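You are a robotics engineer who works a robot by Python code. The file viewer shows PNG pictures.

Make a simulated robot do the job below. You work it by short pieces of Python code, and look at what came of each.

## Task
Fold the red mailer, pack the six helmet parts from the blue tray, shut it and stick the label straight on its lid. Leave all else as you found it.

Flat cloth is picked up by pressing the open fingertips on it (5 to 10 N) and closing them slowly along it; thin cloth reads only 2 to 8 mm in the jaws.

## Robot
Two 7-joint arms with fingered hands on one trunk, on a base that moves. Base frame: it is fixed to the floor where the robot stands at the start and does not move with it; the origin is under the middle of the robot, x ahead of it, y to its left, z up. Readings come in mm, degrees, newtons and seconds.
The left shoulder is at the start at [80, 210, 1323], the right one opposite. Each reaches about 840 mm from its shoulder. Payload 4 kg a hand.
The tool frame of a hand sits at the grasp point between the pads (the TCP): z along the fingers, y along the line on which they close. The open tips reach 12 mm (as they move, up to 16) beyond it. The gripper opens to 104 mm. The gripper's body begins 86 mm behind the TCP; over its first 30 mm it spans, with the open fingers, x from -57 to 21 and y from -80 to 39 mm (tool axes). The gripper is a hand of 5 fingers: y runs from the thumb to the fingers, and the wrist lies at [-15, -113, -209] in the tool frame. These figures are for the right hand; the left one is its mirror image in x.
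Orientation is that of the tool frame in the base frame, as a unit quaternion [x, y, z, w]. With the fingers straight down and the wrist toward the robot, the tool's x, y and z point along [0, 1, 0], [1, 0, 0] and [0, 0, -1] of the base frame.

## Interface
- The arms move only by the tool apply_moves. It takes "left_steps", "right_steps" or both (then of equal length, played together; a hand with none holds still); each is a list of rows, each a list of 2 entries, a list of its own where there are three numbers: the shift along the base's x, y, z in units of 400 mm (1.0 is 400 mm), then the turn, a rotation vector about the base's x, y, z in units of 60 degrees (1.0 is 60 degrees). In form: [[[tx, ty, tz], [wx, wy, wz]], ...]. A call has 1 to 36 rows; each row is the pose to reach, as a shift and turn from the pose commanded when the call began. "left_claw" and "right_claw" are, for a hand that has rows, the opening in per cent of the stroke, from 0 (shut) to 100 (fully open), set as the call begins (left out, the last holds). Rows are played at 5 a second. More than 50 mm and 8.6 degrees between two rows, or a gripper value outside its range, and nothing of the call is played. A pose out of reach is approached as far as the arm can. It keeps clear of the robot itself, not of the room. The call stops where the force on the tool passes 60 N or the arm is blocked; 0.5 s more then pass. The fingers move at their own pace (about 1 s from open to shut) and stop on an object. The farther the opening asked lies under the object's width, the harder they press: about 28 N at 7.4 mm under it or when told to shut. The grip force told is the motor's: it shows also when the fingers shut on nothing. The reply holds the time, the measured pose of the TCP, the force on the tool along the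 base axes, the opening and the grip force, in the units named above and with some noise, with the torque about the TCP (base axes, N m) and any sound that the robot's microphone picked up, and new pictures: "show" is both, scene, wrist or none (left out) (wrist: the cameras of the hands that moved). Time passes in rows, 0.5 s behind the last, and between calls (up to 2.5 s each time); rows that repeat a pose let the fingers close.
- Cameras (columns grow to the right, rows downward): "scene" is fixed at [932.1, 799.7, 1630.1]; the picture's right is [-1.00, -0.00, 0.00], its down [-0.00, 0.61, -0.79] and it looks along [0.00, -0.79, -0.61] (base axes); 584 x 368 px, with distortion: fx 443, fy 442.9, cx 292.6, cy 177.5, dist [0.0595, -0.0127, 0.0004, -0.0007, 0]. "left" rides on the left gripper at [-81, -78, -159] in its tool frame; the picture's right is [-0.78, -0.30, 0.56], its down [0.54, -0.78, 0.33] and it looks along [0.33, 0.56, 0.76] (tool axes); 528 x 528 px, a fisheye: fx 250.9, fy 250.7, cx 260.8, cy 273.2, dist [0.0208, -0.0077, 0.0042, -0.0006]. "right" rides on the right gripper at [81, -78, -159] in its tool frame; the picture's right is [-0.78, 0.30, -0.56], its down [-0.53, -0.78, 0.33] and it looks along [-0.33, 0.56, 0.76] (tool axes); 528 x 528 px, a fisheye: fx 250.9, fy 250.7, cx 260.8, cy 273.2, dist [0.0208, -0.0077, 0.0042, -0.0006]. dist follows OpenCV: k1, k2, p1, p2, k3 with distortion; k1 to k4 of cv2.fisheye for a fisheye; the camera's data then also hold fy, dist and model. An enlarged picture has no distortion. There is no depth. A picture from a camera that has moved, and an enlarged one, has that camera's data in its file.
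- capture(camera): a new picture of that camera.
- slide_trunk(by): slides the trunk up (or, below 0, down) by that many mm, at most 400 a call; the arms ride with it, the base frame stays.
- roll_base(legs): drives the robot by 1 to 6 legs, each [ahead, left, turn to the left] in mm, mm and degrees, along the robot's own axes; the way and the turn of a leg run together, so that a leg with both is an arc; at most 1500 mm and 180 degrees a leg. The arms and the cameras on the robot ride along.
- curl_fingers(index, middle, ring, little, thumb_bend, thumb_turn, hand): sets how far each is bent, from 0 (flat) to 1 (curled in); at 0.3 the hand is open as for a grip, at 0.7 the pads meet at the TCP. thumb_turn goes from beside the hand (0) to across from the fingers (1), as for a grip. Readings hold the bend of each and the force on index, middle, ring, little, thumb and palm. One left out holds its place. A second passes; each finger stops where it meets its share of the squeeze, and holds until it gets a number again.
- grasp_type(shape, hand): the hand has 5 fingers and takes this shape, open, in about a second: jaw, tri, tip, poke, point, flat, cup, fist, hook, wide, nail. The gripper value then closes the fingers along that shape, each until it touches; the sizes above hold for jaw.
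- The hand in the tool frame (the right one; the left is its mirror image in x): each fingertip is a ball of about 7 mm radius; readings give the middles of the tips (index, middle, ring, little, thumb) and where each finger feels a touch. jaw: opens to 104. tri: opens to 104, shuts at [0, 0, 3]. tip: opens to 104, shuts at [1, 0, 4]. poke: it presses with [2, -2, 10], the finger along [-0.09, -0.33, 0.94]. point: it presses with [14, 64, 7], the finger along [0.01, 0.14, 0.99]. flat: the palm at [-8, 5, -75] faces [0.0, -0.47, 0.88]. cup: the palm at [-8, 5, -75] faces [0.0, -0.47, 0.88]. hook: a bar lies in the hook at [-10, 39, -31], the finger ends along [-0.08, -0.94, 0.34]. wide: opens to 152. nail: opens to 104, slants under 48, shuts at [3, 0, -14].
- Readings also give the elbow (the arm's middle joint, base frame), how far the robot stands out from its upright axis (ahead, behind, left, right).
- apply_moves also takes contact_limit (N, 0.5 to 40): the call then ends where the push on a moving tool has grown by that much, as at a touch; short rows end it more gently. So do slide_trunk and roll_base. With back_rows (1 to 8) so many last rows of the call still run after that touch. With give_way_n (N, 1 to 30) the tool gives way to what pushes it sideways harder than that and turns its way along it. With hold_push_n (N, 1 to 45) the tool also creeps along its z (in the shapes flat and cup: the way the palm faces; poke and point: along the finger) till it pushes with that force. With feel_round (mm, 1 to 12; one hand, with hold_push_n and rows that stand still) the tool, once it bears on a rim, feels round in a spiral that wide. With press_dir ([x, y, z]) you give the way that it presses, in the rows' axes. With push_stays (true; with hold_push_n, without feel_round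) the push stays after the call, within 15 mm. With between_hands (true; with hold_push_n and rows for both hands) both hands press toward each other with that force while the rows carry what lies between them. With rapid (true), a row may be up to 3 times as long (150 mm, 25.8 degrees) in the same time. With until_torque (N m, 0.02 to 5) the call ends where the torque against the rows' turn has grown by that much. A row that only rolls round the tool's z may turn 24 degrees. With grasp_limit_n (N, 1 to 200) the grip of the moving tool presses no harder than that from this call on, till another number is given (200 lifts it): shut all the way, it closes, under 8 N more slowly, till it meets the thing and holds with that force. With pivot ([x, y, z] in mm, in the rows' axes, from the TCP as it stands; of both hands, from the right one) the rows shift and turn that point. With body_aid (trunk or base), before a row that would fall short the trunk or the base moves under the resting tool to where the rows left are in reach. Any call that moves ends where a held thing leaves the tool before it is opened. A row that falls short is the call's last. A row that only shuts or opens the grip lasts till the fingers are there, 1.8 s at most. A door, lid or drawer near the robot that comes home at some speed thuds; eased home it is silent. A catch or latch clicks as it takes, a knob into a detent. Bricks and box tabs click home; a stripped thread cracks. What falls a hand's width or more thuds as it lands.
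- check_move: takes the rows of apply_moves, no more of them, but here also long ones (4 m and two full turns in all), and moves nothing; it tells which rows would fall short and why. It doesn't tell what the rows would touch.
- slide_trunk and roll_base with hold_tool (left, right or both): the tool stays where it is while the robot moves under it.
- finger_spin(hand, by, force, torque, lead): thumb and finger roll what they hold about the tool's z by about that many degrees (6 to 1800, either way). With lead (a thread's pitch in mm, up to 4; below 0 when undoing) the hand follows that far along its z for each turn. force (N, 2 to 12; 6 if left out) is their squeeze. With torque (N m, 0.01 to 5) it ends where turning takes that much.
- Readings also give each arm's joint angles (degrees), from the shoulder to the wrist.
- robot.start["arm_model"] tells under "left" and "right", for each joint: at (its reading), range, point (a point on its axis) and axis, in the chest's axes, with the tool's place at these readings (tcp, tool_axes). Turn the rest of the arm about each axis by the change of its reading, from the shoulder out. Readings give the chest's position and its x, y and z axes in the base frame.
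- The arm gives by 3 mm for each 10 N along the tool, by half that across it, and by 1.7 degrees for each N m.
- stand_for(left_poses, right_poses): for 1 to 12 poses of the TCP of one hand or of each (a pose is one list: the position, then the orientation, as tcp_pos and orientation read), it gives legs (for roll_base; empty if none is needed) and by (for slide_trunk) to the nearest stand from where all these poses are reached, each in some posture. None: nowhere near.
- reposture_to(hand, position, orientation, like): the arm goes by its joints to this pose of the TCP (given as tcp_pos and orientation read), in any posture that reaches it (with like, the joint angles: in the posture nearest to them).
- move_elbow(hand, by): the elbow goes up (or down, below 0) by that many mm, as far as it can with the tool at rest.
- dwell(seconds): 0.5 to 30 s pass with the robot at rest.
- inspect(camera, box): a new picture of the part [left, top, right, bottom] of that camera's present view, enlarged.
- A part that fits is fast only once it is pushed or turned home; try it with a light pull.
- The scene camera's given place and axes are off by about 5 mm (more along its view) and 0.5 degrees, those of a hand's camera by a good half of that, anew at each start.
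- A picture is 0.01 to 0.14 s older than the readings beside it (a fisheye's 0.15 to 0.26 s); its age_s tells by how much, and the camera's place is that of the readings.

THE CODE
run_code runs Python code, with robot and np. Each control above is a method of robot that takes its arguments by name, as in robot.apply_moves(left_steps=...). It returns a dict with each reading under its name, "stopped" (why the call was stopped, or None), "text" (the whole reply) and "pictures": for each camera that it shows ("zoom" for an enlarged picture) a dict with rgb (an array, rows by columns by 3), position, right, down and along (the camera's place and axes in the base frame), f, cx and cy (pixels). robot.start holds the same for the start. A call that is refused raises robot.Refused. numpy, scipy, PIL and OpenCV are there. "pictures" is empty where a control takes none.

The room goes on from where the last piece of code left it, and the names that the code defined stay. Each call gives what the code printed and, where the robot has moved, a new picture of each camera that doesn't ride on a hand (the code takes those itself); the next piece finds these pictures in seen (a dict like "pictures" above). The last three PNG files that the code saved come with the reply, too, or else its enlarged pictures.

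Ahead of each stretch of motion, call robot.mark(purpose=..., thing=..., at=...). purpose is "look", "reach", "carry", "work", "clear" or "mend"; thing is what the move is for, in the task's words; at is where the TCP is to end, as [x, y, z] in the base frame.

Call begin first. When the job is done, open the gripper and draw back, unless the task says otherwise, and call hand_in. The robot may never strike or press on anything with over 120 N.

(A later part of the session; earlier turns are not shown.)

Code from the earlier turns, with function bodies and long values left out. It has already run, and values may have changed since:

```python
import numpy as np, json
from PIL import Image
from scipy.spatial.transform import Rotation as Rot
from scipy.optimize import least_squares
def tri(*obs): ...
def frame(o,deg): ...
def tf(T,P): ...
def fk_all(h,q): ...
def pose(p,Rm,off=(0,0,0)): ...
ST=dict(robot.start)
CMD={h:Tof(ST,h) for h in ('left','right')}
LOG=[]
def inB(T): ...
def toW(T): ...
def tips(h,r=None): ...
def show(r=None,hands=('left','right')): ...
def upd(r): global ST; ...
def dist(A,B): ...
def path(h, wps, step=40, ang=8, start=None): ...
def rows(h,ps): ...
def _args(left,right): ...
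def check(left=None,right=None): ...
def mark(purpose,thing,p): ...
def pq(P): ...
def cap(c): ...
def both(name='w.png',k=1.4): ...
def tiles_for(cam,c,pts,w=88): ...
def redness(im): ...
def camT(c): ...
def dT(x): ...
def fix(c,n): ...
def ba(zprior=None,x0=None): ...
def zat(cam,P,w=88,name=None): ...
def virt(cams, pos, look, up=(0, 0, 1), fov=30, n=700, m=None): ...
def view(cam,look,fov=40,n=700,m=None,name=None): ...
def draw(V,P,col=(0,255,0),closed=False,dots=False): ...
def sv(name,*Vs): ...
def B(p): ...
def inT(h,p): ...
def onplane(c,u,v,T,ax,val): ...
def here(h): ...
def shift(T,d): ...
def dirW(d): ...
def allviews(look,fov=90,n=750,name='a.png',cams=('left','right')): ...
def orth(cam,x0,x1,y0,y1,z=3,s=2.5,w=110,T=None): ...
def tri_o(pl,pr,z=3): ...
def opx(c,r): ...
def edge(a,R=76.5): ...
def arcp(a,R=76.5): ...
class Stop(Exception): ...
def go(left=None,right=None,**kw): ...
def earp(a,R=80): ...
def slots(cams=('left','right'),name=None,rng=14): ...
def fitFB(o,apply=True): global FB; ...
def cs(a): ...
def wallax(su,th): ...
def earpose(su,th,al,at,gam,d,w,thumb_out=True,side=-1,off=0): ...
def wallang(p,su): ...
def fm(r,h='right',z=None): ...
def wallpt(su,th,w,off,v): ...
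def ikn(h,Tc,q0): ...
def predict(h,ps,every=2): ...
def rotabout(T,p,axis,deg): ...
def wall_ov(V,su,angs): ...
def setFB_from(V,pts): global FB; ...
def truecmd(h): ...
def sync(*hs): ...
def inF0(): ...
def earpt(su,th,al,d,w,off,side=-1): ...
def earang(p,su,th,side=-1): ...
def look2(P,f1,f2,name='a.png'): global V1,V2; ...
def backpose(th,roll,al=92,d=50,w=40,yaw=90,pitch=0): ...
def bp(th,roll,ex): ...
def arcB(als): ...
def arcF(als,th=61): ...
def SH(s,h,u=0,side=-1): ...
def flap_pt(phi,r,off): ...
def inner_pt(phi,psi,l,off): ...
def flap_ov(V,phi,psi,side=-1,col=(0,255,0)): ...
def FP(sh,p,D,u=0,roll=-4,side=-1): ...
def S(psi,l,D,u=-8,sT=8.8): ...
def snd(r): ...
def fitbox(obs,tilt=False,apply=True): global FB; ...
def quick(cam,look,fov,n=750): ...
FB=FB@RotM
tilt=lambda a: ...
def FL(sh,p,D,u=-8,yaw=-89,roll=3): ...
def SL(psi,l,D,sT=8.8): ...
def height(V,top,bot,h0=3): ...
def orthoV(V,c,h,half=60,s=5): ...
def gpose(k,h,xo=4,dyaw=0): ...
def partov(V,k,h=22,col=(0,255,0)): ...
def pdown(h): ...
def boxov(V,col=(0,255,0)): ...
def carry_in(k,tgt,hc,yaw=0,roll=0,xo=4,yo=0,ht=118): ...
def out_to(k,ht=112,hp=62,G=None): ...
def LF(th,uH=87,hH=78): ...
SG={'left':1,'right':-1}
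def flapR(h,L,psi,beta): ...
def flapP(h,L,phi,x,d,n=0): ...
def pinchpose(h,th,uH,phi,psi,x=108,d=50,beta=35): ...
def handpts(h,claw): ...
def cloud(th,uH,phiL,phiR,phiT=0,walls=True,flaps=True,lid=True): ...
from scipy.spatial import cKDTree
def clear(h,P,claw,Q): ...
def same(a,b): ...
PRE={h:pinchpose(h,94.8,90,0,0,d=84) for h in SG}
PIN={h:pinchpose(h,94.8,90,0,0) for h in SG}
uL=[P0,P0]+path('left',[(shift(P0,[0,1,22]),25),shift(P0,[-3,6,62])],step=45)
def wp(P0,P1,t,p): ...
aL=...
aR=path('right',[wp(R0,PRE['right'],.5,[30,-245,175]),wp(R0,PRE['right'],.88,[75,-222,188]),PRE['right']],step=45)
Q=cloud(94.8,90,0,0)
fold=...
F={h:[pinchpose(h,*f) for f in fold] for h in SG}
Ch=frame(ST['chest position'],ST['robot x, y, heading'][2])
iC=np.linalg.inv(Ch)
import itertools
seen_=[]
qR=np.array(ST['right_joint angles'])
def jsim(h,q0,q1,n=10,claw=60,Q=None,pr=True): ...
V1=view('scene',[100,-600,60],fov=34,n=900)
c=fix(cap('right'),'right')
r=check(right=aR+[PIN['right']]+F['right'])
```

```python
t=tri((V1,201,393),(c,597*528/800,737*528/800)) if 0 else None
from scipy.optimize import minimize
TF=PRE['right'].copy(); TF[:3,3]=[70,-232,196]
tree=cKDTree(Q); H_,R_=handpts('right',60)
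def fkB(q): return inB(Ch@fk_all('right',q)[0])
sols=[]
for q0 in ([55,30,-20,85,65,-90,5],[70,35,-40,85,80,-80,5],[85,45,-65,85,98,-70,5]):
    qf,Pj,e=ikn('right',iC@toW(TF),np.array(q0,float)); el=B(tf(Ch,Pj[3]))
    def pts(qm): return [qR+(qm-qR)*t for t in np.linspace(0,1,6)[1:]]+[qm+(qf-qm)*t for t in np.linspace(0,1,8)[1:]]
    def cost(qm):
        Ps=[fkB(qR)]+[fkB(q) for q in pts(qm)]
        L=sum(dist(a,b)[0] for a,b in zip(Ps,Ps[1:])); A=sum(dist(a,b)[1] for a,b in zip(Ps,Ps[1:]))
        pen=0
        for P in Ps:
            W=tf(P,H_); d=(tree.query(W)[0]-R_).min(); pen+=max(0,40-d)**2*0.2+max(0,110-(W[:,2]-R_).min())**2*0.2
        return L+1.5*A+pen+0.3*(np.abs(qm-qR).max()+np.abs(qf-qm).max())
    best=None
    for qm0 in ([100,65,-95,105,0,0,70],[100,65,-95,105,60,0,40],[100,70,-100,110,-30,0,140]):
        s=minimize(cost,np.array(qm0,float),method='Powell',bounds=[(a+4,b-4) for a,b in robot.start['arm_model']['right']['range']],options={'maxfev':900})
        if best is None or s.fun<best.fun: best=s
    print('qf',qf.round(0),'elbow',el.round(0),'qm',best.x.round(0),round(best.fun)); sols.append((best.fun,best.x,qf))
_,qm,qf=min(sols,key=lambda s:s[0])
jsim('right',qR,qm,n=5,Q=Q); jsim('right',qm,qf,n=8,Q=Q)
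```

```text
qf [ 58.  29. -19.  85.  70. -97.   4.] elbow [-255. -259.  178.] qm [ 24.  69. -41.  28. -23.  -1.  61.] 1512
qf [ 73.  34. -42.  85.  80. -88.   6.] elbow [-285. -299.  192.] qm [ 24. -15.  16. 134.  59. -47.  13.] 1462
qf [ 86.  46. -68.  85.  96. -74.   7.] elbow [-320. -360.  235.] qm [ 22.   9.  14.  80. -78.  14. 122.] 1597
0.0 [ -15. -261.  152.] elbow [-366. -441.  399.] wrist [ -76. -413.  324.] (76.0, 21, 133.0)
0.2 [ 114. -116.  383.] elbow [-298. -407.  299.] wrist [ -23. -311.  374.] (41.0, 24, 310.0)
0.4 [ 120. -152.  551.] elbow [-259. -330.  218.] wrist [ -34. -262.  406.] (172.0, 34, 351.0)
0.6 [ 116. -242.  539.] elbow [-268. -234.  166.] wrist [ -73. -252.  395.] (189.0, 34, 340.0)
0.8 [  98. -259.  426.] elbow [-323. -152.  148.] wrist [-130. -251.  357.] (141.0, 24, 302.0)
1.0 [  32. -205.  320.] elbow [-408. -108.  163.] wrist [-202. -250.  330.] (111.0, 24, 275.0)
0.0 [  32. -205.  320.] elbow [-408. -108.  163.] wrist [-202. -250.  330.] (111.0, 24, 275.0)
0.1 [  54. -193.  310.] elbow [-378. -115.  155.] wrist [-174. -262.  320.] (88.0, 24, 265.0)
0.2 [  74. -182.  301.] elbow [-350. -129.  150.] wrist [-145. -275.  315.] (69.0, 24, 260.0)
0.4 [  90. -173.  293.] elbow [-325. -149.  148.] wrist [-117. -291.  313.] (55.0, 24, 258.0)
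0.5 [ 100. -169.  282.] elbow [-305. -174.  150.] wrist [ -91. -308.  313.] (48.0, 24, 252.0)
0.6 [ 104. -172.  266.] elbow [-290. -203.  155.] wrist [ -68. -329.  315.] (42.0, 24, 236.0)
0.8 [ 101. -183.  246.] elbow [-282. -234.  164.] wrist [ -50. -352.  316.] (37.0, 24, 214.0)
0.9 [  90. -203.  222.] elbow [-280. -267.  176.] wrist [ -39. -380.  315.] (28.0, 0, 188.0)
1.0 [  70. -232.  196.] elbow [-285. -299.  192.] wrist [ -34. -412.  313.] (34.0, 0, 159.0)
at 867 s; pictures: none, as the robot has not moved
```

```python
rg=np.array(robot.start['arm_model']['right']['range']); p0=fkB(qR)[:3,3]
sols=[]
for q0 in ([70,35,-40,85,80,-80,5],[85,45,-65,85,98,-70,5]):
    qf,Pj,e=ikn('right',iC@toW(TF),np.array(q0,float))
    def res(qm):
        qs=[qR+(qm-qR)*t for t in np.linspace(0,1,6)[1:]]+[qm+(qf-qm)*t for t in np.linspace(0,1,8)[1:]]
        Ps=[fkB(qR)]+[fkB(q) for q in qs]; out=[]
        for a,b in zip(Ps,Ps[1:]):
            out+=list(b[:3,3]-a[:3,3])+list(1.5*np.degrees(Rot.from_matrix(b[:3,:3]@a[:3,:3].T).as_rotvec()))
        for P in Ps:
            W=tf(P,H_); d=(tree.query(W)[0]-R_).min(); out+=[2*max(0,40-d),2*max(0,115-(W[:,2]-R_).min())]
        return np.r_[out,0.15*(qm-(qR+qf)/2)]
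    for qm0 in ([100,55,-85,120,0,0,90],[100,55,-85,120,60,0,40],[100,60,-100,115,-40,5,140]):
        s=least_squares(res,np.array(qm0,float),bounds=(rg[:,0]+5,rg[:,1]-5),diff_step=1e-3,max_nfev=40)
        print(qf.round(0),s.x.round(0),round(s.cost)); sols.append((s.cost,s.x,qf))
_,qm,qf=min(sols,key=lambda s:s[0])
jsim('right',qR,qm,n=5,Q=Q); jsim('right',qm,qf,n=8,Q=Q)
```

```text
[ 73.  34. -42.  85.  80. -88.   6.] [ 102.   75. -124.  105.   50.   14.   30.] 10153
[ 73.  34. -42.  85.  80. -88.   6.] [ 102.   75. -124.  105.   50.   14.   30.] 10153
[ 73.  34. -42.  85.  80. -88.   6.] [ 102.   75. -124.  105.   50.   14.   30.] 10153
[ 86.  46. -68.  85.  96. -74.   7.] [  82.  119. -136.  110.   56.   18.   50.] 7858
[ 86.  46. -68.  85.  96. -74.   7.] [  82.  119. -136.  110.   56.   18.   50.] 7857
[ 86.  46. -68.  85.  96. -74.   7.] [  82.  119. -136.  110.   56.   18.   50.] 7857
0.0 [ -15. -261.  152.] elbow [-366. -441.  399.] wrist [ -76. -413.  324.] (76.0, 21, 133.0)
0.2 [   0. -223.  187.] elbow [-350. -447.  442.] wrist [ -75. -396.  334.] (55.0, 18, 163.0)
0.4 [  16. -205.  212.] elbow [-334. -446.  486.] wrist [ -78. -381.  342.] (44.0, 12, 185.0)
0.6 [  32. -207.  223.] elbow [-319. -438.  528.] wrist [ -85. -371.  351.] (36.0, 12, 195.0)
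0.8 [  41. -229.  219.] elbow [-304. -423.  569.] wrist [ -95. -363.  362.] (37.0, 0, 194.0)
1.0 [  34. -265.  206.] elbow [-292. -402.  607.] wrist [-107. -358.  375.] (62.0, 0, 187.0)
0.0 [  34. -265.  206.] elbow [-292. -402.  607.] wrist [-107. -358.  375.] (62.0, 0, 187.0)
0.1 [  75. -266.  202.] elbow [-293. -425.  563.] wrist [ -81. -346.  365.] (58.0, 0, 181.0)
0.2 [ 105. -268.  200.] elbow [-294. -440.  515.] wrist [ -58. -337.  361.] (74.0, 0, 179.0)
0.4 [ 123. -270.  198.] elbow [-297. -447.  465.] wrist [ -39. -334.  360.] (79.0, 24, 178.0)
0.5 [ 130. -270.  194.] elbow [-301. -446.  414.] wrist [ -25. -339.  361.] (75.0, 24, 177.0)
0.6 [ 127. -265.  190.] elbow [-305. -436.  365.] wrist [ -17. -350.  359.] (68.0, 24, 175.0)
0.8 [ 115. -256.  188.] elbow [-310. -418.  317.] wrist [ -16. -368.  353.] (61.0, 24, 166.0)
0.9 [  96. -244.  190.] elbow [-315. -392.  274.] wrist [ -21. -390.  338.] (58.0, 0, 161.0)
1.0 [  70. -232.  196.] elbow [-320. -360.  235.] wrist [ -34. -412.  313.] (34.0, 0, 159.0)
at 867 s; pictures: none, as the robot has not moved
```

```python
_,qm,qf=sols[0]
jsim('right',qR,qm,n=5,Q=Q); jsim('right',qm,qf,n=8,Q=Q)
for psm in (50,60,72):
    Fx=[pinchpose('right',a,b,c_,np.interp(c_,[0,16,72],[0,16,psm])) for a,b,c_,d_ in fold]
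    print(psm,robot.check_move(**_args(None,aR+[PIN['right']]+Fx))['text'][:300])
```

```text
0.0 [ -15. -261.  152.] elbow [-366. -441.  399.] wrist [ -76. -413.  324.] (76.0, 21, 133.0)
0.2 [  16. -221.  188.] elbow [-371. -440.  395.] wrist [ -86. -400.  308.] (46.0, 12, 159.0)
0.4 [  45. -210.  217.] elbow [-376. -439.  392.] wrist [ -97. -386.  292.] (38.0, 6, 182.0)
0.6 [  68. -220.  226.] elbow [-381. -437.  388.] wrist [-108. -371.  278.] (40.0, 0, 189.0)
0.8 [  78. -236.  211.] elbow [-385. -435.  384.] wrist [-120. -356.  266.] (38.0, 0, 174.0)
1.0 [  70. -243.  175.] elbow [-390. -433.  380.] wrist [-133. -341.  255.] (43.0, 0, 143.0)
0.0 [  70. -243.  175.] elbow [-390. -433.  380.] wrist [-133. -341.  255.] (43.0, 0, 143.0)
0.1 [ 110. -259.  184.] elbow [-372. -428.  352.] wrist [ -96. -339.  274.] (67.0, 24, 153.0)
0.2 [ 138. -272.  193.] elbow [-355. -420.  324.] wrist [ -67. -339.  295.] (76.0, 24, 164.0)
0.4 [ 153. -280.  199.] elbow [-339. -407.  297.] wrist [ -46. -343.  315.] (83.0, 24, 173.0)
0.5 [ 157. -282.  201.] elbow [-324. -391.  272.] wrist [ -31. -352.  330.] (83.0, 24, 179.0)
0.6 [ 149. -276.  200.] elbow [-310. -372.  249.] wrist [ -24. -364.  339.] (75.0, 24, 182.0)
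0.8 [ 132. -265.  197.] elbow [-299. -350.  227.] wrist [ -22. -379.  339.] (63.0, 24, 176.0)
0.9 [ 105. -249.  196.] elbow [-291. -325.  208.] wrist [ -25. -396.  331.] (58.0, 24, 167.0)
1.0 [  70. -232.  196.] elbow [-285. -299.  192.] wrist [ -34. -412.  313.] (34.0, 0, 159.0)
50 right hand would fall short: row 25 (row 25: joint 1, 3 at its end (1 is at the shoulder); short by 8.0 mm and 4.0 degrees; another posture of the arm reaches the last pose; with body_aid the robot looks for a place from which the rows are in reach)
right fingertips at the last pose, as now bent (ba
60 right hand would fall short: row 24, 25 (row 24: joint 1, 3 at its end (1 is at the shoulder); short by 5.0 mm and 3.0 degrees; another posture of the arm reaches the last pose; with body_aid the robot looks for a place from which the rows are in reach)
right fingertips at the last pose, as now bent
72 right hand would fall short: row 24, 25 (row 24: joint 3, 7 at its end (1 is at the shoulder); short by 4.0 mm and 3.0 degrees; another posture of the arm reaches the last pose; with body_aid the robot looks for a place from which the rows are in reach)
right fingertips at the last pose, as now bent
at 867 s; pictures: scene
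```

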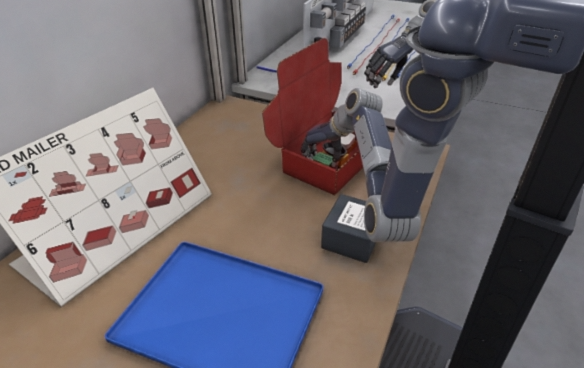

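```python
def repose(h,P,like):
    W=toW(P); r=upd(robot.reposture_to(hand=h,position=[float(x) for x in W[:3,3]],orientation=[float(x) for x in Rot.from_matrix(W[:3,:3]).as_quat()],like=[float(x) for x in like]))
    CMD[h]=W if not r['stopped'] else truecmd(h); show(r,[h]); print(B(r[h+'_elbow']).round(0)); return r
mark('clear','green carton of screws',uL[-1])
r=go(left=uL,left_claw=68)
mark('reach','left side flap of the lid',PRE['left'])
r=go(left=aL,left_claw=36)
mark('reach','right side flap of the lid',PRE['right'])
r=repose('right',fkB(qm),qm)
print(r['text'][:400])
```

```text
t 868.9 stopped: None []
  left tcp [ -3.7  57.  100.2] ypr [-0.1 -0.2 -0.4] F [0.7 1.2 0. ] gap 72.1 grip 0.0 ff [0.0, 0.1, 0.0, 0.0, 0.1, 0.0] q [-8.2, 15.1, -41.5, 106.4, -16.5, -91.7, 44.4]
t 871.3 stopped: None []
  left tcp [ 99.6 208.9 188.1] ypr [  6.1  -7.2 -53.5] F [-0.6 -0.3 -0.1] gap 36.6 grip 0.2 ff [0.1, 0.0, 0.0, 0.0, 0.1, 0.0] q [22.1, 21.1, -7.1, 94.6, 54.1, -84.0, 14.5]
t 874.1 stopped: None []
  right tcp [  69.3 -243.8  174.5] ypr [15.2 39.6 17.5] F [ 0.6 -0.2 -1. ] gap 62.9 grip 0.1 ff [0.0, 0.0, 0.1, 0.1, 0.0, 0.1] q [102.9, 74.5, -123.2, 105.2, 47.7, 13.9, 32.7]
[-395. -428.  379.]
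time: 874.1
left_tcp_pos: [1023.1, -144.2, 1066.7]
left_orientation: [0.783, 0.427, -0.416, 0.177]
left_ft_force: [0.8, -0.7, -0.1]
left_wrist_torque: [-0.01, 0.02, 0.0]
left_finger_gap: 36.6
left_grasp_force: 0.1
left_shape: jaw
left_bend: [0.56, 0.56, 0.56, 0.56, 0.56, 1.0]
left_finger forces: [0.0, 0.0, 0.0, 0.0, 0.1, 0.0]
left_fingertips: [[-6.1, 24.7, 3.7], [11.3, 24.7, 4.5], [28.3, 25.9, 0.2
at 874 s; pictures: scene
```

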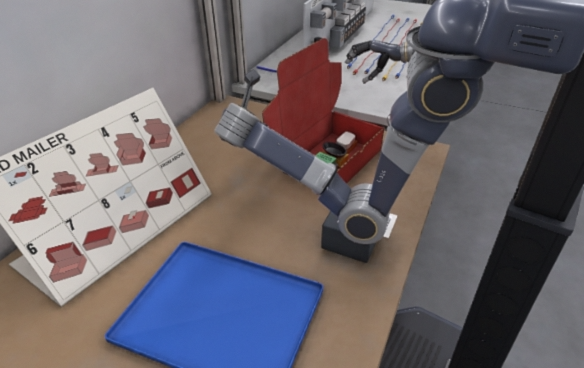

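```python
q1=np.array(ST['right_joint angles']); TF=pinchpose('right',94.8,90,0,0,d=98)
qf,Pj,e=ikn('right',iC@toW(TF),qf); print(qf.round(0))
w=jsim('right',q1,qf,n=10,Q=Q); assert w>20
r=repose('right',TF,qf)
def flapov(V,th,uH,phi,hs=('left','right'),col=(0,255,0)):
    L=LF(th,uH)
    for h in hs: draw(V,np.array([flapP(h,L,phi,x,d) for x,d in [(2,0),(15,30),(35,50),(69,65.5),(132.5,65.5),(155,0)]]),col,closed=True)
    draw(V,tf(L,np.array([[0,-120,0],[164,-120,0],[164,120,0],[0,120,0.]])),(255,255,0),closed=True)
Vl=view('left',[98,170,180],fov=60,n=700); Vr=view('right',[98,-170,180],fov=60,n=700)
for V in (Vl,Vr): flapov(V,94.8,90,0); boxov(V)
sv('a.png',Vl,Vr); print(tips('left').round(0),tips('right').round(0))
```

```text
[ 68.  36. -42.  81.  80. -83.   6.]
0.0 [  68. -246.  177.] elbow [-394. -432.  379.] wrist [-135. -343.  256.] (45.0, 0, 144.0)
0.1 [ 104. -261.  184.] elbow [-378. -429.  358.] wrist [-103. -342.  271.] (70.0, 24, 153.0)
0.2 [ 132. -274.  192.] elbow [-361. -424.  336.] wrist [ -76. -342.  287.] (78.0, 24, 162.0)
0.3 [ 152. -283.  198.] elbow [-345. -417.  315.] wrist [ -53. -343.  303.] (87.0, 25, 169.0)
0.4 [ 165. -288.  200.] elbow [-329. -406.  295.] wrist [ -35. -347.  317.] (91.0, 25, 174.0)
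0.5 [ 170. -287.  200.] elbow [-315. -394.  276.] wrist [ -21. -352.  327.] (91.0, 25, 177.0)
0.6 [ 168. -281.  198.] elbow [-302. -379.  258.] wrist [ -11. -360.  334.] (85.0, 24, 179.0)
0.7 [ 159. -270.  194.] elbow [-290. -362.  241.] wrist [  -5. -369.  336.] (72.0, 24, 177.0)
0.8 [ 145. -255.  190.] elbow [-281. -344.  225.] wrist [  -2. -380.  331.] (55.0, 24, 167.0)
0.9 [ 125. -238.  188.] elbow [-274. -325.  211.] wrist [  -2. -390.  321.] (42.0, 24, 158.0)
1.0 [  99. -221.  188.] elbow [-269. -304.  198.] wrist [  -5. -401.  304.] (41.0, 0, 151.0)
t 876.8 stopped: None []
  right tcp [  98.7 -220.6  187.4] ypr [-7.1 -8.4 54.9] F [-0.2  0.8  0. ] gap 62.9 grip 0.0 ff [0.1, 0.0, 0.0, 0.1, 0.1, 0.1] q [71.6, 37.6, -47.4, 81.3, 82.5, -81.4, 6.5]
[-278. -313.  204.]
[[125. 202. 188.]
 [124. 211. 173.]
 [124. 225. 162.]
 [126. 244. 158.]
 [ 74. 205. 187.]] [[ 137. -214.  187.]
 [ 136. -224.  173.]
 [ 136. -235.  162.]
 [ 137. -254.  156.]
 [  60. -218.  189.]]
at 877 s; pictures: scene, a.png
```

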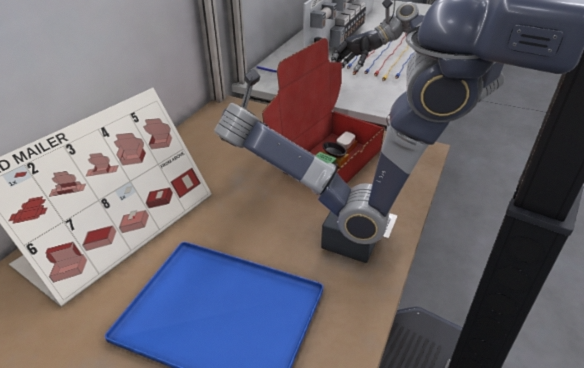

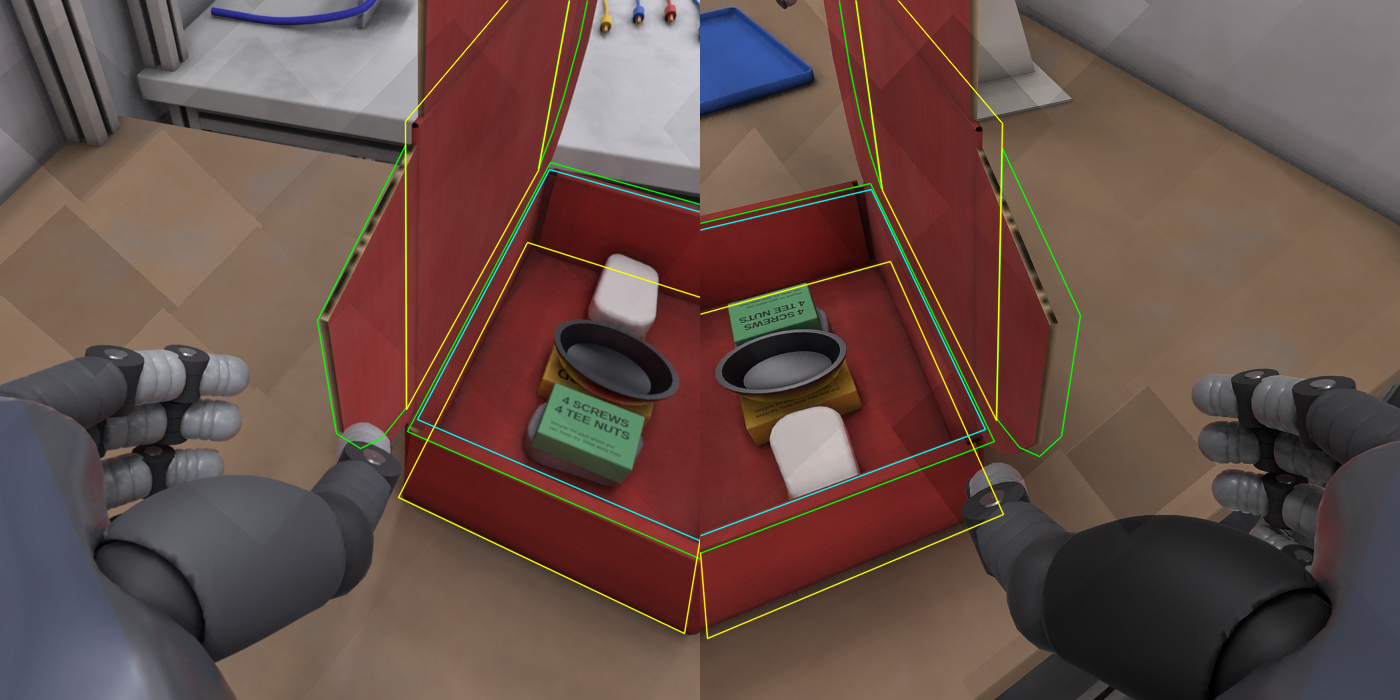

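```python
Vl=view('left',[98,150,180],fov=66,n=750); Vr=view('right',[98,-150,180],fov=66,n=750)
for V in (Vl,Vr): flapov(V,94.8,90,0); boxov(V)
sv('a.png',Vl,Vr)
```

```text
at 877 s; pictures: a.png
```

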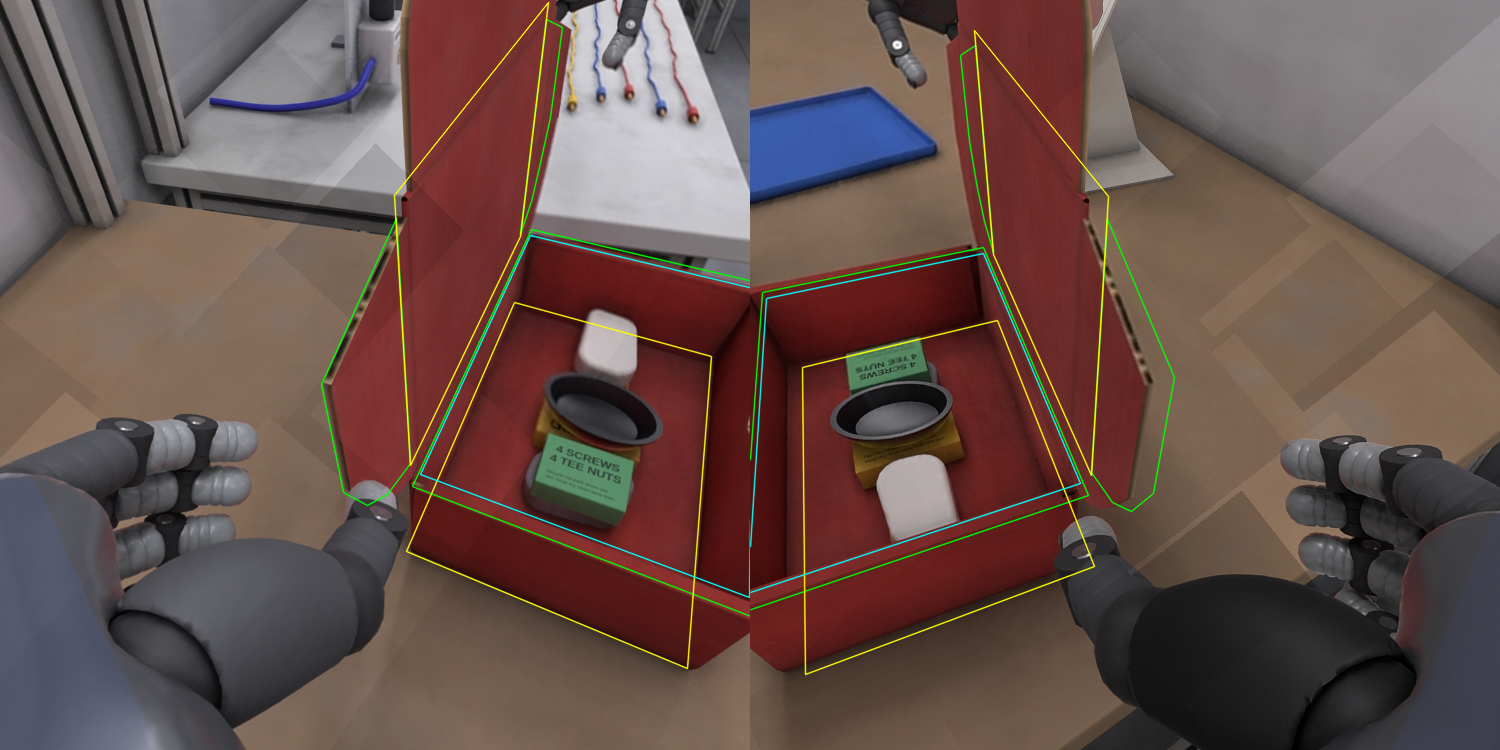

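```python
print('L top',onplane(Vl,329,383,FB,2,210).round(1),onplane(Vl,329,383,FB,1,186).round(1))
print('R top',onplane(Vr,400,383,FB,2,210).round(1),onplane(Vr,400,383,FB,1,-186).round(1))
print('R low',onplane(Vr,380,497,FB,2,147).round(1),onplane(Vr,380,497,FB,1,-186).round(1))
print('lid TL from L',onplane(Vl,405,198,FB,1,120.5).round(1),' lid TR from R',onplane(Vr,336,199,FB,1,-120.5).round(1))
for nm,a,b in [('lid TL',(405,198),(208,30)),('lid TR',(557,4),(336,199)),('flapL top',(329,383),(197,45)),('flapR top',(570,29),(400,383))]:
    t=tri((Vl,*a),(Vr,*b)); print(nm,B(t[0]).round(1),np.round(t[1],1))
# where the known fingertips fall in each picture
for V,h in ((Vl,'left'),(Vr,'right')):
    V['ov']=V['rgb'].copy(); draw(V,tips('left'),(0,255,0),dots=True); draw(V,tips('right'),(255,255,0),dots=True)
sv('a.png',Vl,Vr)
```

```text
L top [ 98.8 184.1 210. ] [ 97.7 186.  212.5]
R top [  92.6 -185.2  210. ] [  92.2 -186.   210.9]
R low [  86.6 -183.9  147. ] [  85.7 -186.   150.4]
lid TL from L [ 99.5 120.5 241.5]  lid TR from R [  95.1 -120.5  242.2]
lid TL [ 96.2 123.8 242.5] [2.4 2.4]
lid TR [  96.8 -117.7  241.1] [0.9 0.9]
flapL top [ 94.3 189.9 217.2] [1.2 1.2]
flapR top [  94.1 -184.2  209.4] [1.1 1.1]
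at 877 s; pictures: a.png
```

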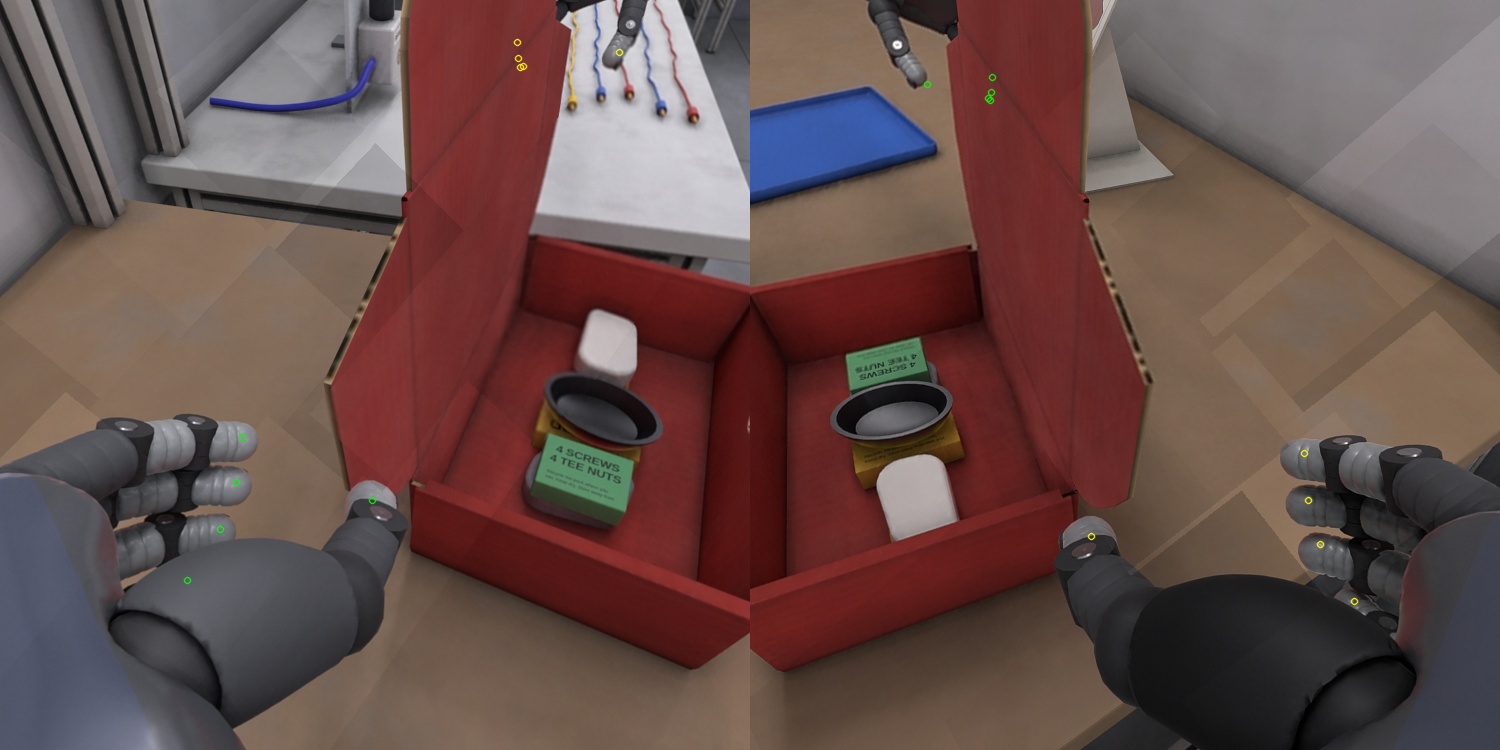

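```python
FB=FB@frame([-4,0,0],-0.65)
PIN={h:pinchpose(h,94.8,90,0,0) for h in SG}
a,b=same(path('left',[PIN['left']],step=18),path('right',[PIN['right']],step=18))
mark('reach','side flaps of the lid',PIN['left'])
r=go(left=a,right=b,right_claw=36)
r=go(left=[PIN['left']],right=[PIN['right']],left_claw=0,right_claw=0,grasp_limit_n=12)
print(r.get('left_touch'),r.get('right_touch')); print(tips('left').round(0),tips('right').round(0))
Vl=view('left',[98,150,180],fov=66,n=750); Vr=view('right',[98,-150,180],fov=66,n=750)
for V in (Vl,Vr): flapov(V,94.8,90,0)
sv('a.png',Vl,Vr)
```

```text
t 877.9 stopped: None []
  left tcp [ 99.  174.7 187.6] ypr [  5.9  -7.1 -53.8] F [-0.2 -0.2  0.3] gap 36.6 grip 0.2 ff [0.0, 0.1, 0.0, 0.1, 0.0, 0.0] q [18.5, 19.3, -8.9, 96.8, 52.2, -80.7, 17.6]
  right tcp [ 100.3 -172.3  187.6] ypr [-7.2 -8.6 54.8] F [-1.1 -0.2  0.4] gap 37.9 grip 0.1 ff [0.0, 0.1, 0.0, 0.1, 0.0, 0.1] q [71.0, 32.1, -49.6, 89.8, 77.1, -79.0, 12.6]
t 880.3 stopped: None []
  left tcp [100.  175.2 185.9] ypr [  5.9  -7.2 -53.5] F [-0.6  0.   0. ] gap 0.0 grip 11.9 ff [6.0, 3.3, 3.2, 0.0, 10.9, 0.1] q [18.5, 19.3, -8.9, 96.7, 52.2, -80.6, 17.4]
  right tcp [ 100.2 -172.6  187.7] ypr [-7.2 -8.6 54.6] F [-1.   0.2  0.3] gap 0.0 grip 12.1 ff [7.5, 1.7, 2.3, 0.0, 11.2, 0.0] q [71.1, 32.1, -49.6, 89.8, 77.2, -79.0, 12.5]
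[[-6.6, 0.5, 4.2], [11.1, -0.8, 3.6], [25.3, 0.5, 6.2], None, [0.5, -3.7, 3.5]] [[5.0, -0.8, 5.2], [-11.3, -0.9, 2.5], [-27.0, -0.2, 2.2], None, [-0.3, -4.5, 3.3]]
[[105. 169. 189.]
 [104. 178. 175.]
 [ 99. 191. 162.]
 [100. 211. 159.]
 [ 92. 173. 185.]] [[ 104. -166.  190.]
 [ 105. -176.  177.]
 [ 101. -189.  164.]
 [  98. -207.  160.]
 [  91. -170.  186.]]
at 880 s; pictures: scene, a.png
```

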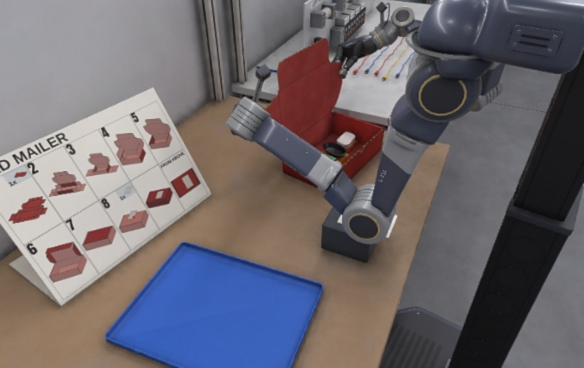

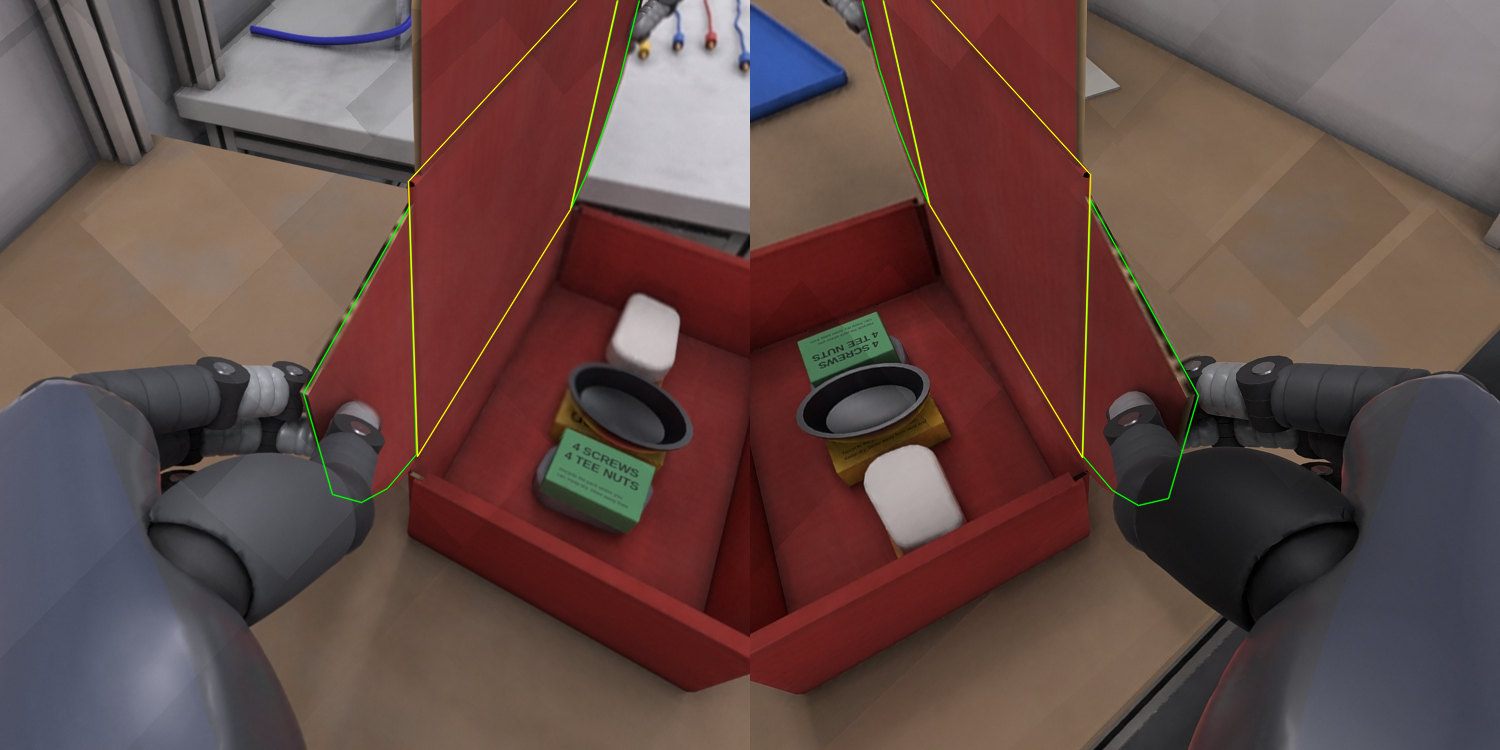

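```python
F={h:[pinchpose(h,*f) for f in fold] for h in SG}
r=check(left=F['left'],right=F['right']); assert 'every row is in reach' in r['text']
mark('work','side flaps of the lid',F['left'][-1])
r=go(left=F['left'][:6],right=F['right'][:6])
print(fold[5]); print(r.get('left_touch'),r.get('right_touch'))
def both(th,uH,phi,fov=75,n=750,look=None):
    global Vl,Vr
    L=LF(th,uH)
    Vl=view('left',flapP('left',L,phi,85,25) if look is None else look,fov=fov,n=n); Vr=view('right',flapP('right',L,phi,85,25) if look is None else look*np.array([1,-1,1]),fov=fov,n=n)
    for V in (Vl,Vr): flapov(V,th,uH,phi); draw(V,np.array([[-85.5,-123.5,79],[84,-123.5,79],[84,123.5,79],[-85.5,123.5,79]]),(0,255,255),closed=True)
    sv('a.png',Vl,Vr)
both(*fold[5][:3])
```

```text
every row is in reach
left fingertips at the last pose, as now bent (base frame): [[909.0, -153.0, 1055.0], [912.0, -145.0, 1040.0], [910.0, -135.0, 1026.0], [910.0, -117.0, 1018.0], [898.0, -151.0, 1048.0]]
right fingertips at the last pose, as now bent (base frame): [[749.0, -372.0, 1055.0], [742.0, -377.0, 1041.0], [732.0, -379.0, 1027.0], [716.0, -382.0, 1019.0], [744.0, -361.0, 1048.0]]
!! off left 5.9 1.7
!! off right 4.4 0.7
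t 882.1 stopped: None []
  left tcp [ 42.2 166.5 188. ] ypr [ 21.    7.8 -55.3] F [-1.7  8.1  2.1] gap 0.0 grip 12.1 ff [8.5, 3.0, 5.9, 0.0, 10.5, 0.0] q [12.9, -12.6, -12.8, 123.2, 24.9, -50.1, 35.5]
  right tcp [  42.7 -163.6  189.1] ypr [-22.1   6.6  56.7] F [ 0.  -7.8  3.8] gap 0.0 grip 11.7 ff [11.9, 1.8, 1.0, 0.1, 11.1, 0.1] q [89.8, -12.2, -45.0, 120.0, 49.3, -77.5, 5.4]
(np.float64(85.96042780748662), 84, np.float64(39.272727272727266), np.float64(26.8051948051948))
[[-8.4, 1.1, 3.9], [10.1, -1.2, 3.5], [24.5, -3.2, 5.1], None, [-0.3, -2.6, 2.2]] [[8.2, 2.3, 4.6], [-10.1, -1.5, 2.6], [-26.2, -3.5, 0.0], None, [0.0, -2.6, 2.2]]
at 882 s; pictures: scene, a.png
```

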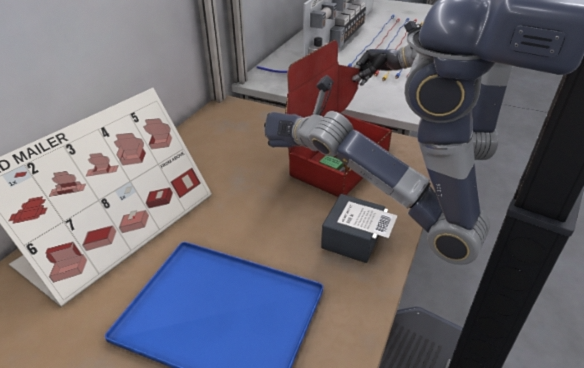

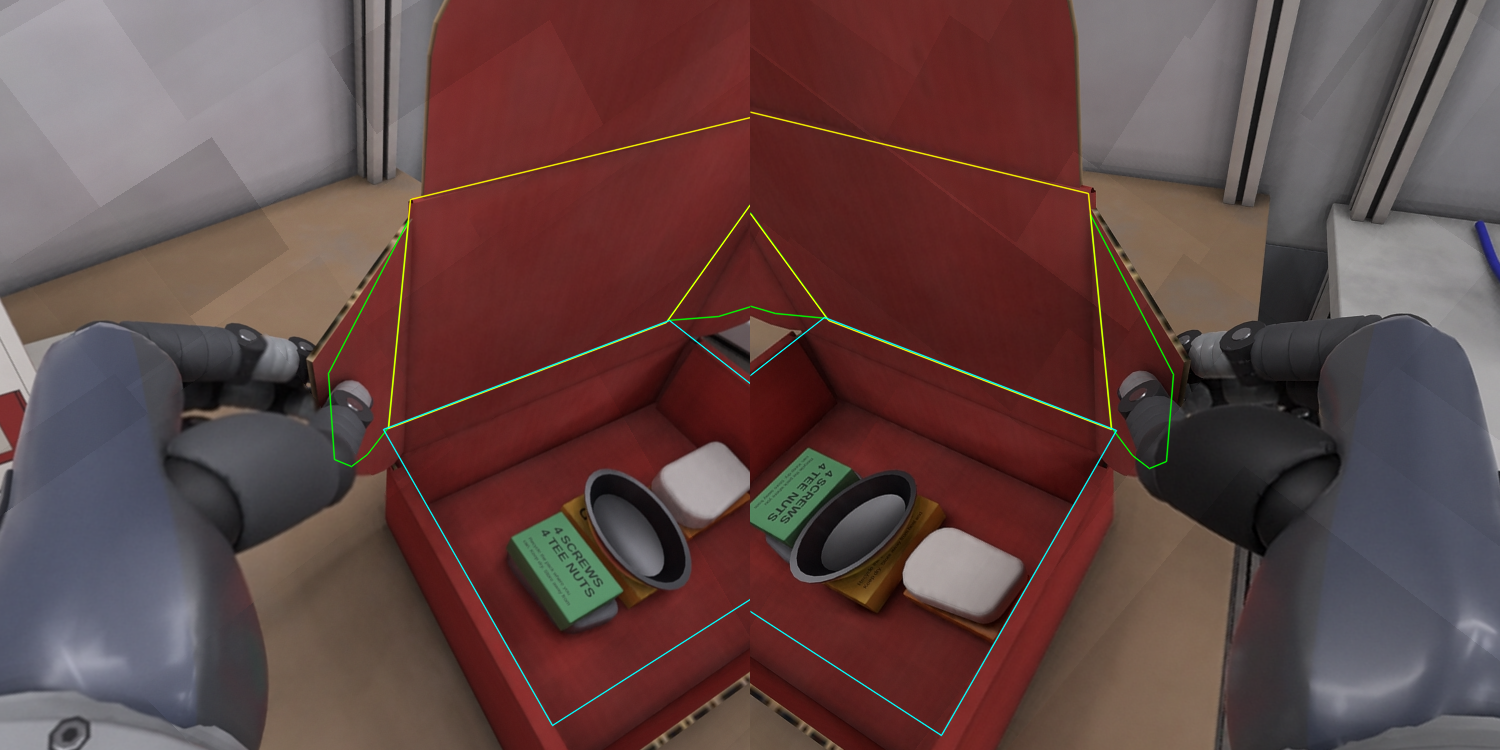

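```python
FBprev=FB.copy()
fitbox([(Vl,(82.5,-123.5,3),(657,405)),(Vl,(84,132.5,0),(387,520)),(Vr,(82.5,123.5,3),(86,400)),(Vr,(84,-132.5,0),(364,520))])
print('lid TL',onplane(Vl,410,202,FB,1,120.5).round(1),'TR',onplane(Vr,343,190,FB,1,-120.5).round(1))
print('flap top L',onplane(Vl,308,357,FB,2,210).round(1),'R',onplane(Vr,443,355,FB,2,210).round(1))
show(); print(tips('left').round(0),tips('right').round(0))
both(94,88,27)
```

```text
fit [-25.3   0.5  -0. ] res [-3.5 -0.2 -1.9  2.4  4.4  3.2 -0.7  3.2]
lid TL [ 95.7 120.5 241.7] TR [ 101.7 -120.5  240.7]
flap top L [ 66.1 174.7 210. ] R [  67.1 -175.1  210. ]
t 882.1 stopped: None []
  left tcp [ 67.4 166.  188. ] ypr [ 21.    7.8 -55.3] F [-1.7  8.1  2.1] gap 0.0 grip 12.1 ff [8.5, 3.0, 5.9, 0.0, 10.5, 0.0] q [12.9, -12.6, -12.8, 123.2, 24.9, -50.1, 35.5]
  right tcp [  67.9 -164.1  189.1] ypr [-22.    6.6  56.7] F [ 0.  -7.8  3.8] gap 0.0 grip 11.7 ff [11.9, 1.8, 1.0, 0.1, 11.1, 0.1] q [89.8, -12.2, -45.0, 120.0, 49.3, -77.5, 5.4]
[[ 76. 162. 191.]
 [ 70. 171. 177.]
 [ 59. 181. 166.]
 [ 55. 199. 160.]
 [ 61. 161. 187.]] [[  77. -159.  194.]
 [  71. -170.  178.]
 [  64. -179.  166.]
 [  55. -195.  161.]
 [  62. -158.  188.]]
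at 882 s; pictures: a.png
```

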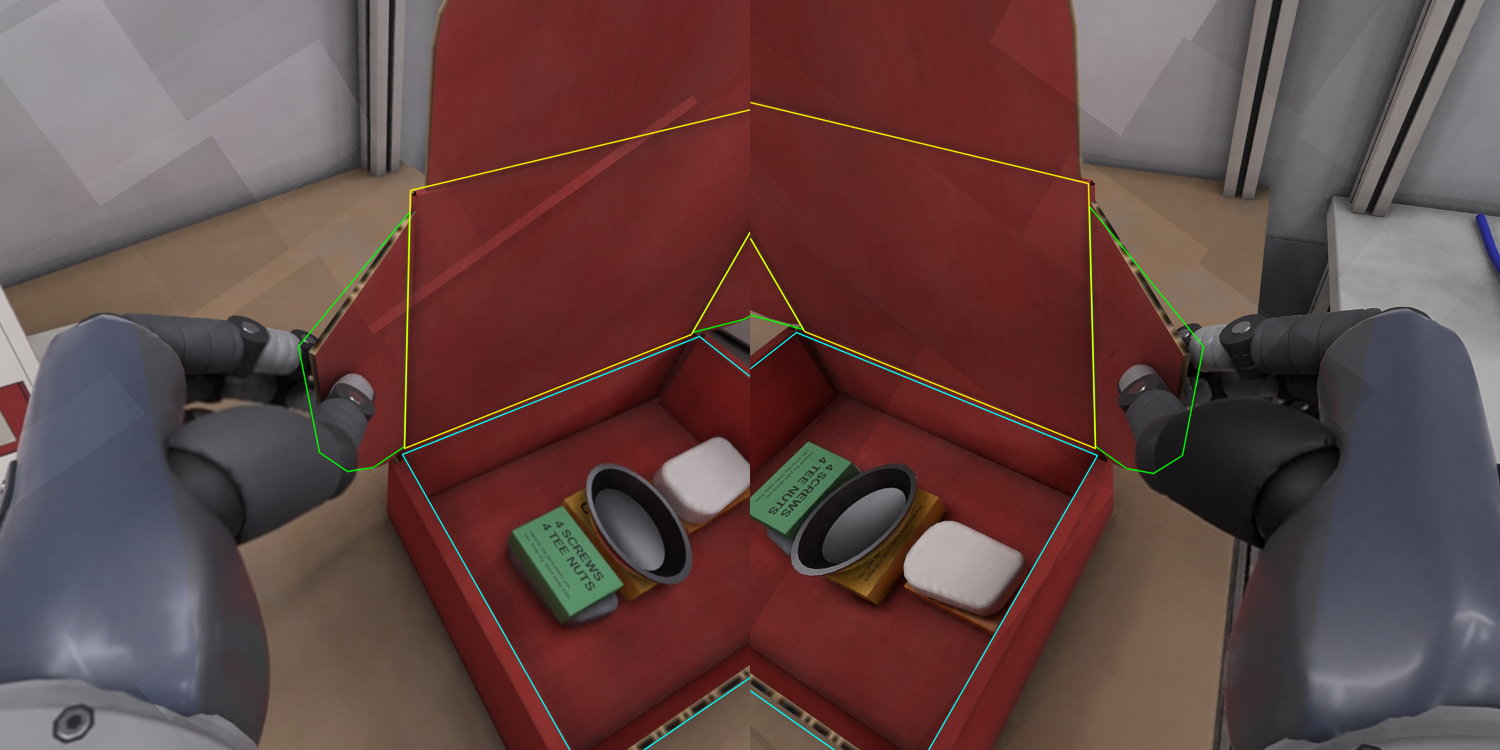

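```python
print([tf(here(h),np.array([0,0,3.5])).round(1) for h in SG])
F2={h:[] for h in SG}
for t in np.linspace(0,1,7)[1:]:
    for h in SG:
        F2[h].append(pose(flapP(h,LF(94-16*t,88-4*t),39+35*t,103.5,50),flapR(h,LF(86-9*t,84),27+16*t,35),[0,0,3.5]))
print([F2[h][0][:3,3].round(0) for h in SG],[F2[h][-1][:3,3].round(0) for h in SG])
r=check(left=F2['left'],right=F2['right']); assert 'every row is in reach' in r['text']
mark('work','side flaps of the lid',F2['left'][-1])
r=go(left=F2['left'],right=F2['right'])
print(r.get('left_touch'),r.get('right_touch')); print(tips('left').round(0),tips('right').round(0))
both(78,84,70,fov=85)
Vs=view('scene',[0,0,120],fov=24,n=750); flapov(Vs,78,84,70); boxov(Vs); sv('b.png',Vs)
```

```text
[array([ 70.1, 158.2, 183.5]), array([  70.1, -159.2,  183.5])]
[array([ 53., 158., 184.]), array([  53., -158.,  184.])] [array([ 13., 136., 171.]), array([  13., -136.,  171.])]
every row is in reach
left fingertips at the last pose, as now bent (base frame): [[894.0, -143.0, 1054.0], [893.0, -134.0, 1038.0], [888.0, -123.0, 1025.0], [891.0, -105.0, 1017.0], [880.0, -139.0, 1047.0]]
right fingertips at the last pose, as now bent (base frame): [[736.0, -359.0, 1055.0], [726.0, -361.0, 1039.0], [716.0, -363.0, 1026.0], [699.0, -367.0, 1017.0], [729.0, -347.0, 1047.0]]
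!! off left 5.4 1.5
!! off right 5.5 0.9
t 883.7 stopped: None []
  left tcp [ 11.8 139.2 174.7] ypr [ 25.7  21.5 -61.5] F [-1.1  7.1  0.2] gap 0.0 grip 11.9 ff [15.9, 1.6, 0.1, 0.0, 11.8, 0.0] q [24.9, -44.2, -32.5, 123.5, -0.8, -9.7, 43.1]
  right tcp [  11.4 -138.4  175.3] ypr [-25.9  21.   62.5] F [ 1.1 -5.6  5.5] gap 0.0 grip 11.7 ff [19.5, 0.3, 0.1, 0.0, 12.8, 0.0] q [87.0, -49.3, -20.8, 127.1, 62.7, -69.0, -29.1]
[[-6.7, 4.1, 6.1], [7.6, -1.1, 6.6], None, None, [0.7, -4.4, -1.6]] [[8.1, 3.0, 6.2], [-7.5, -1.5, 4.3], None, None, [0.0, -5.3, -2.0]]
[[ 21. 139. 178.]
 [ 14. 144. 165.]
 [  4. 151. 151.]
 [ -4. 166. 143.]
 [  8. 131. 173.]] [[  21. -137.  180.]
 [  13. -144.  166.]
 [   7. -150.  151.]
 [  -5. -164.  143.]
 [   7. -130.  174.]]
at 884 s; pictures: scene, a.png, b.png
```

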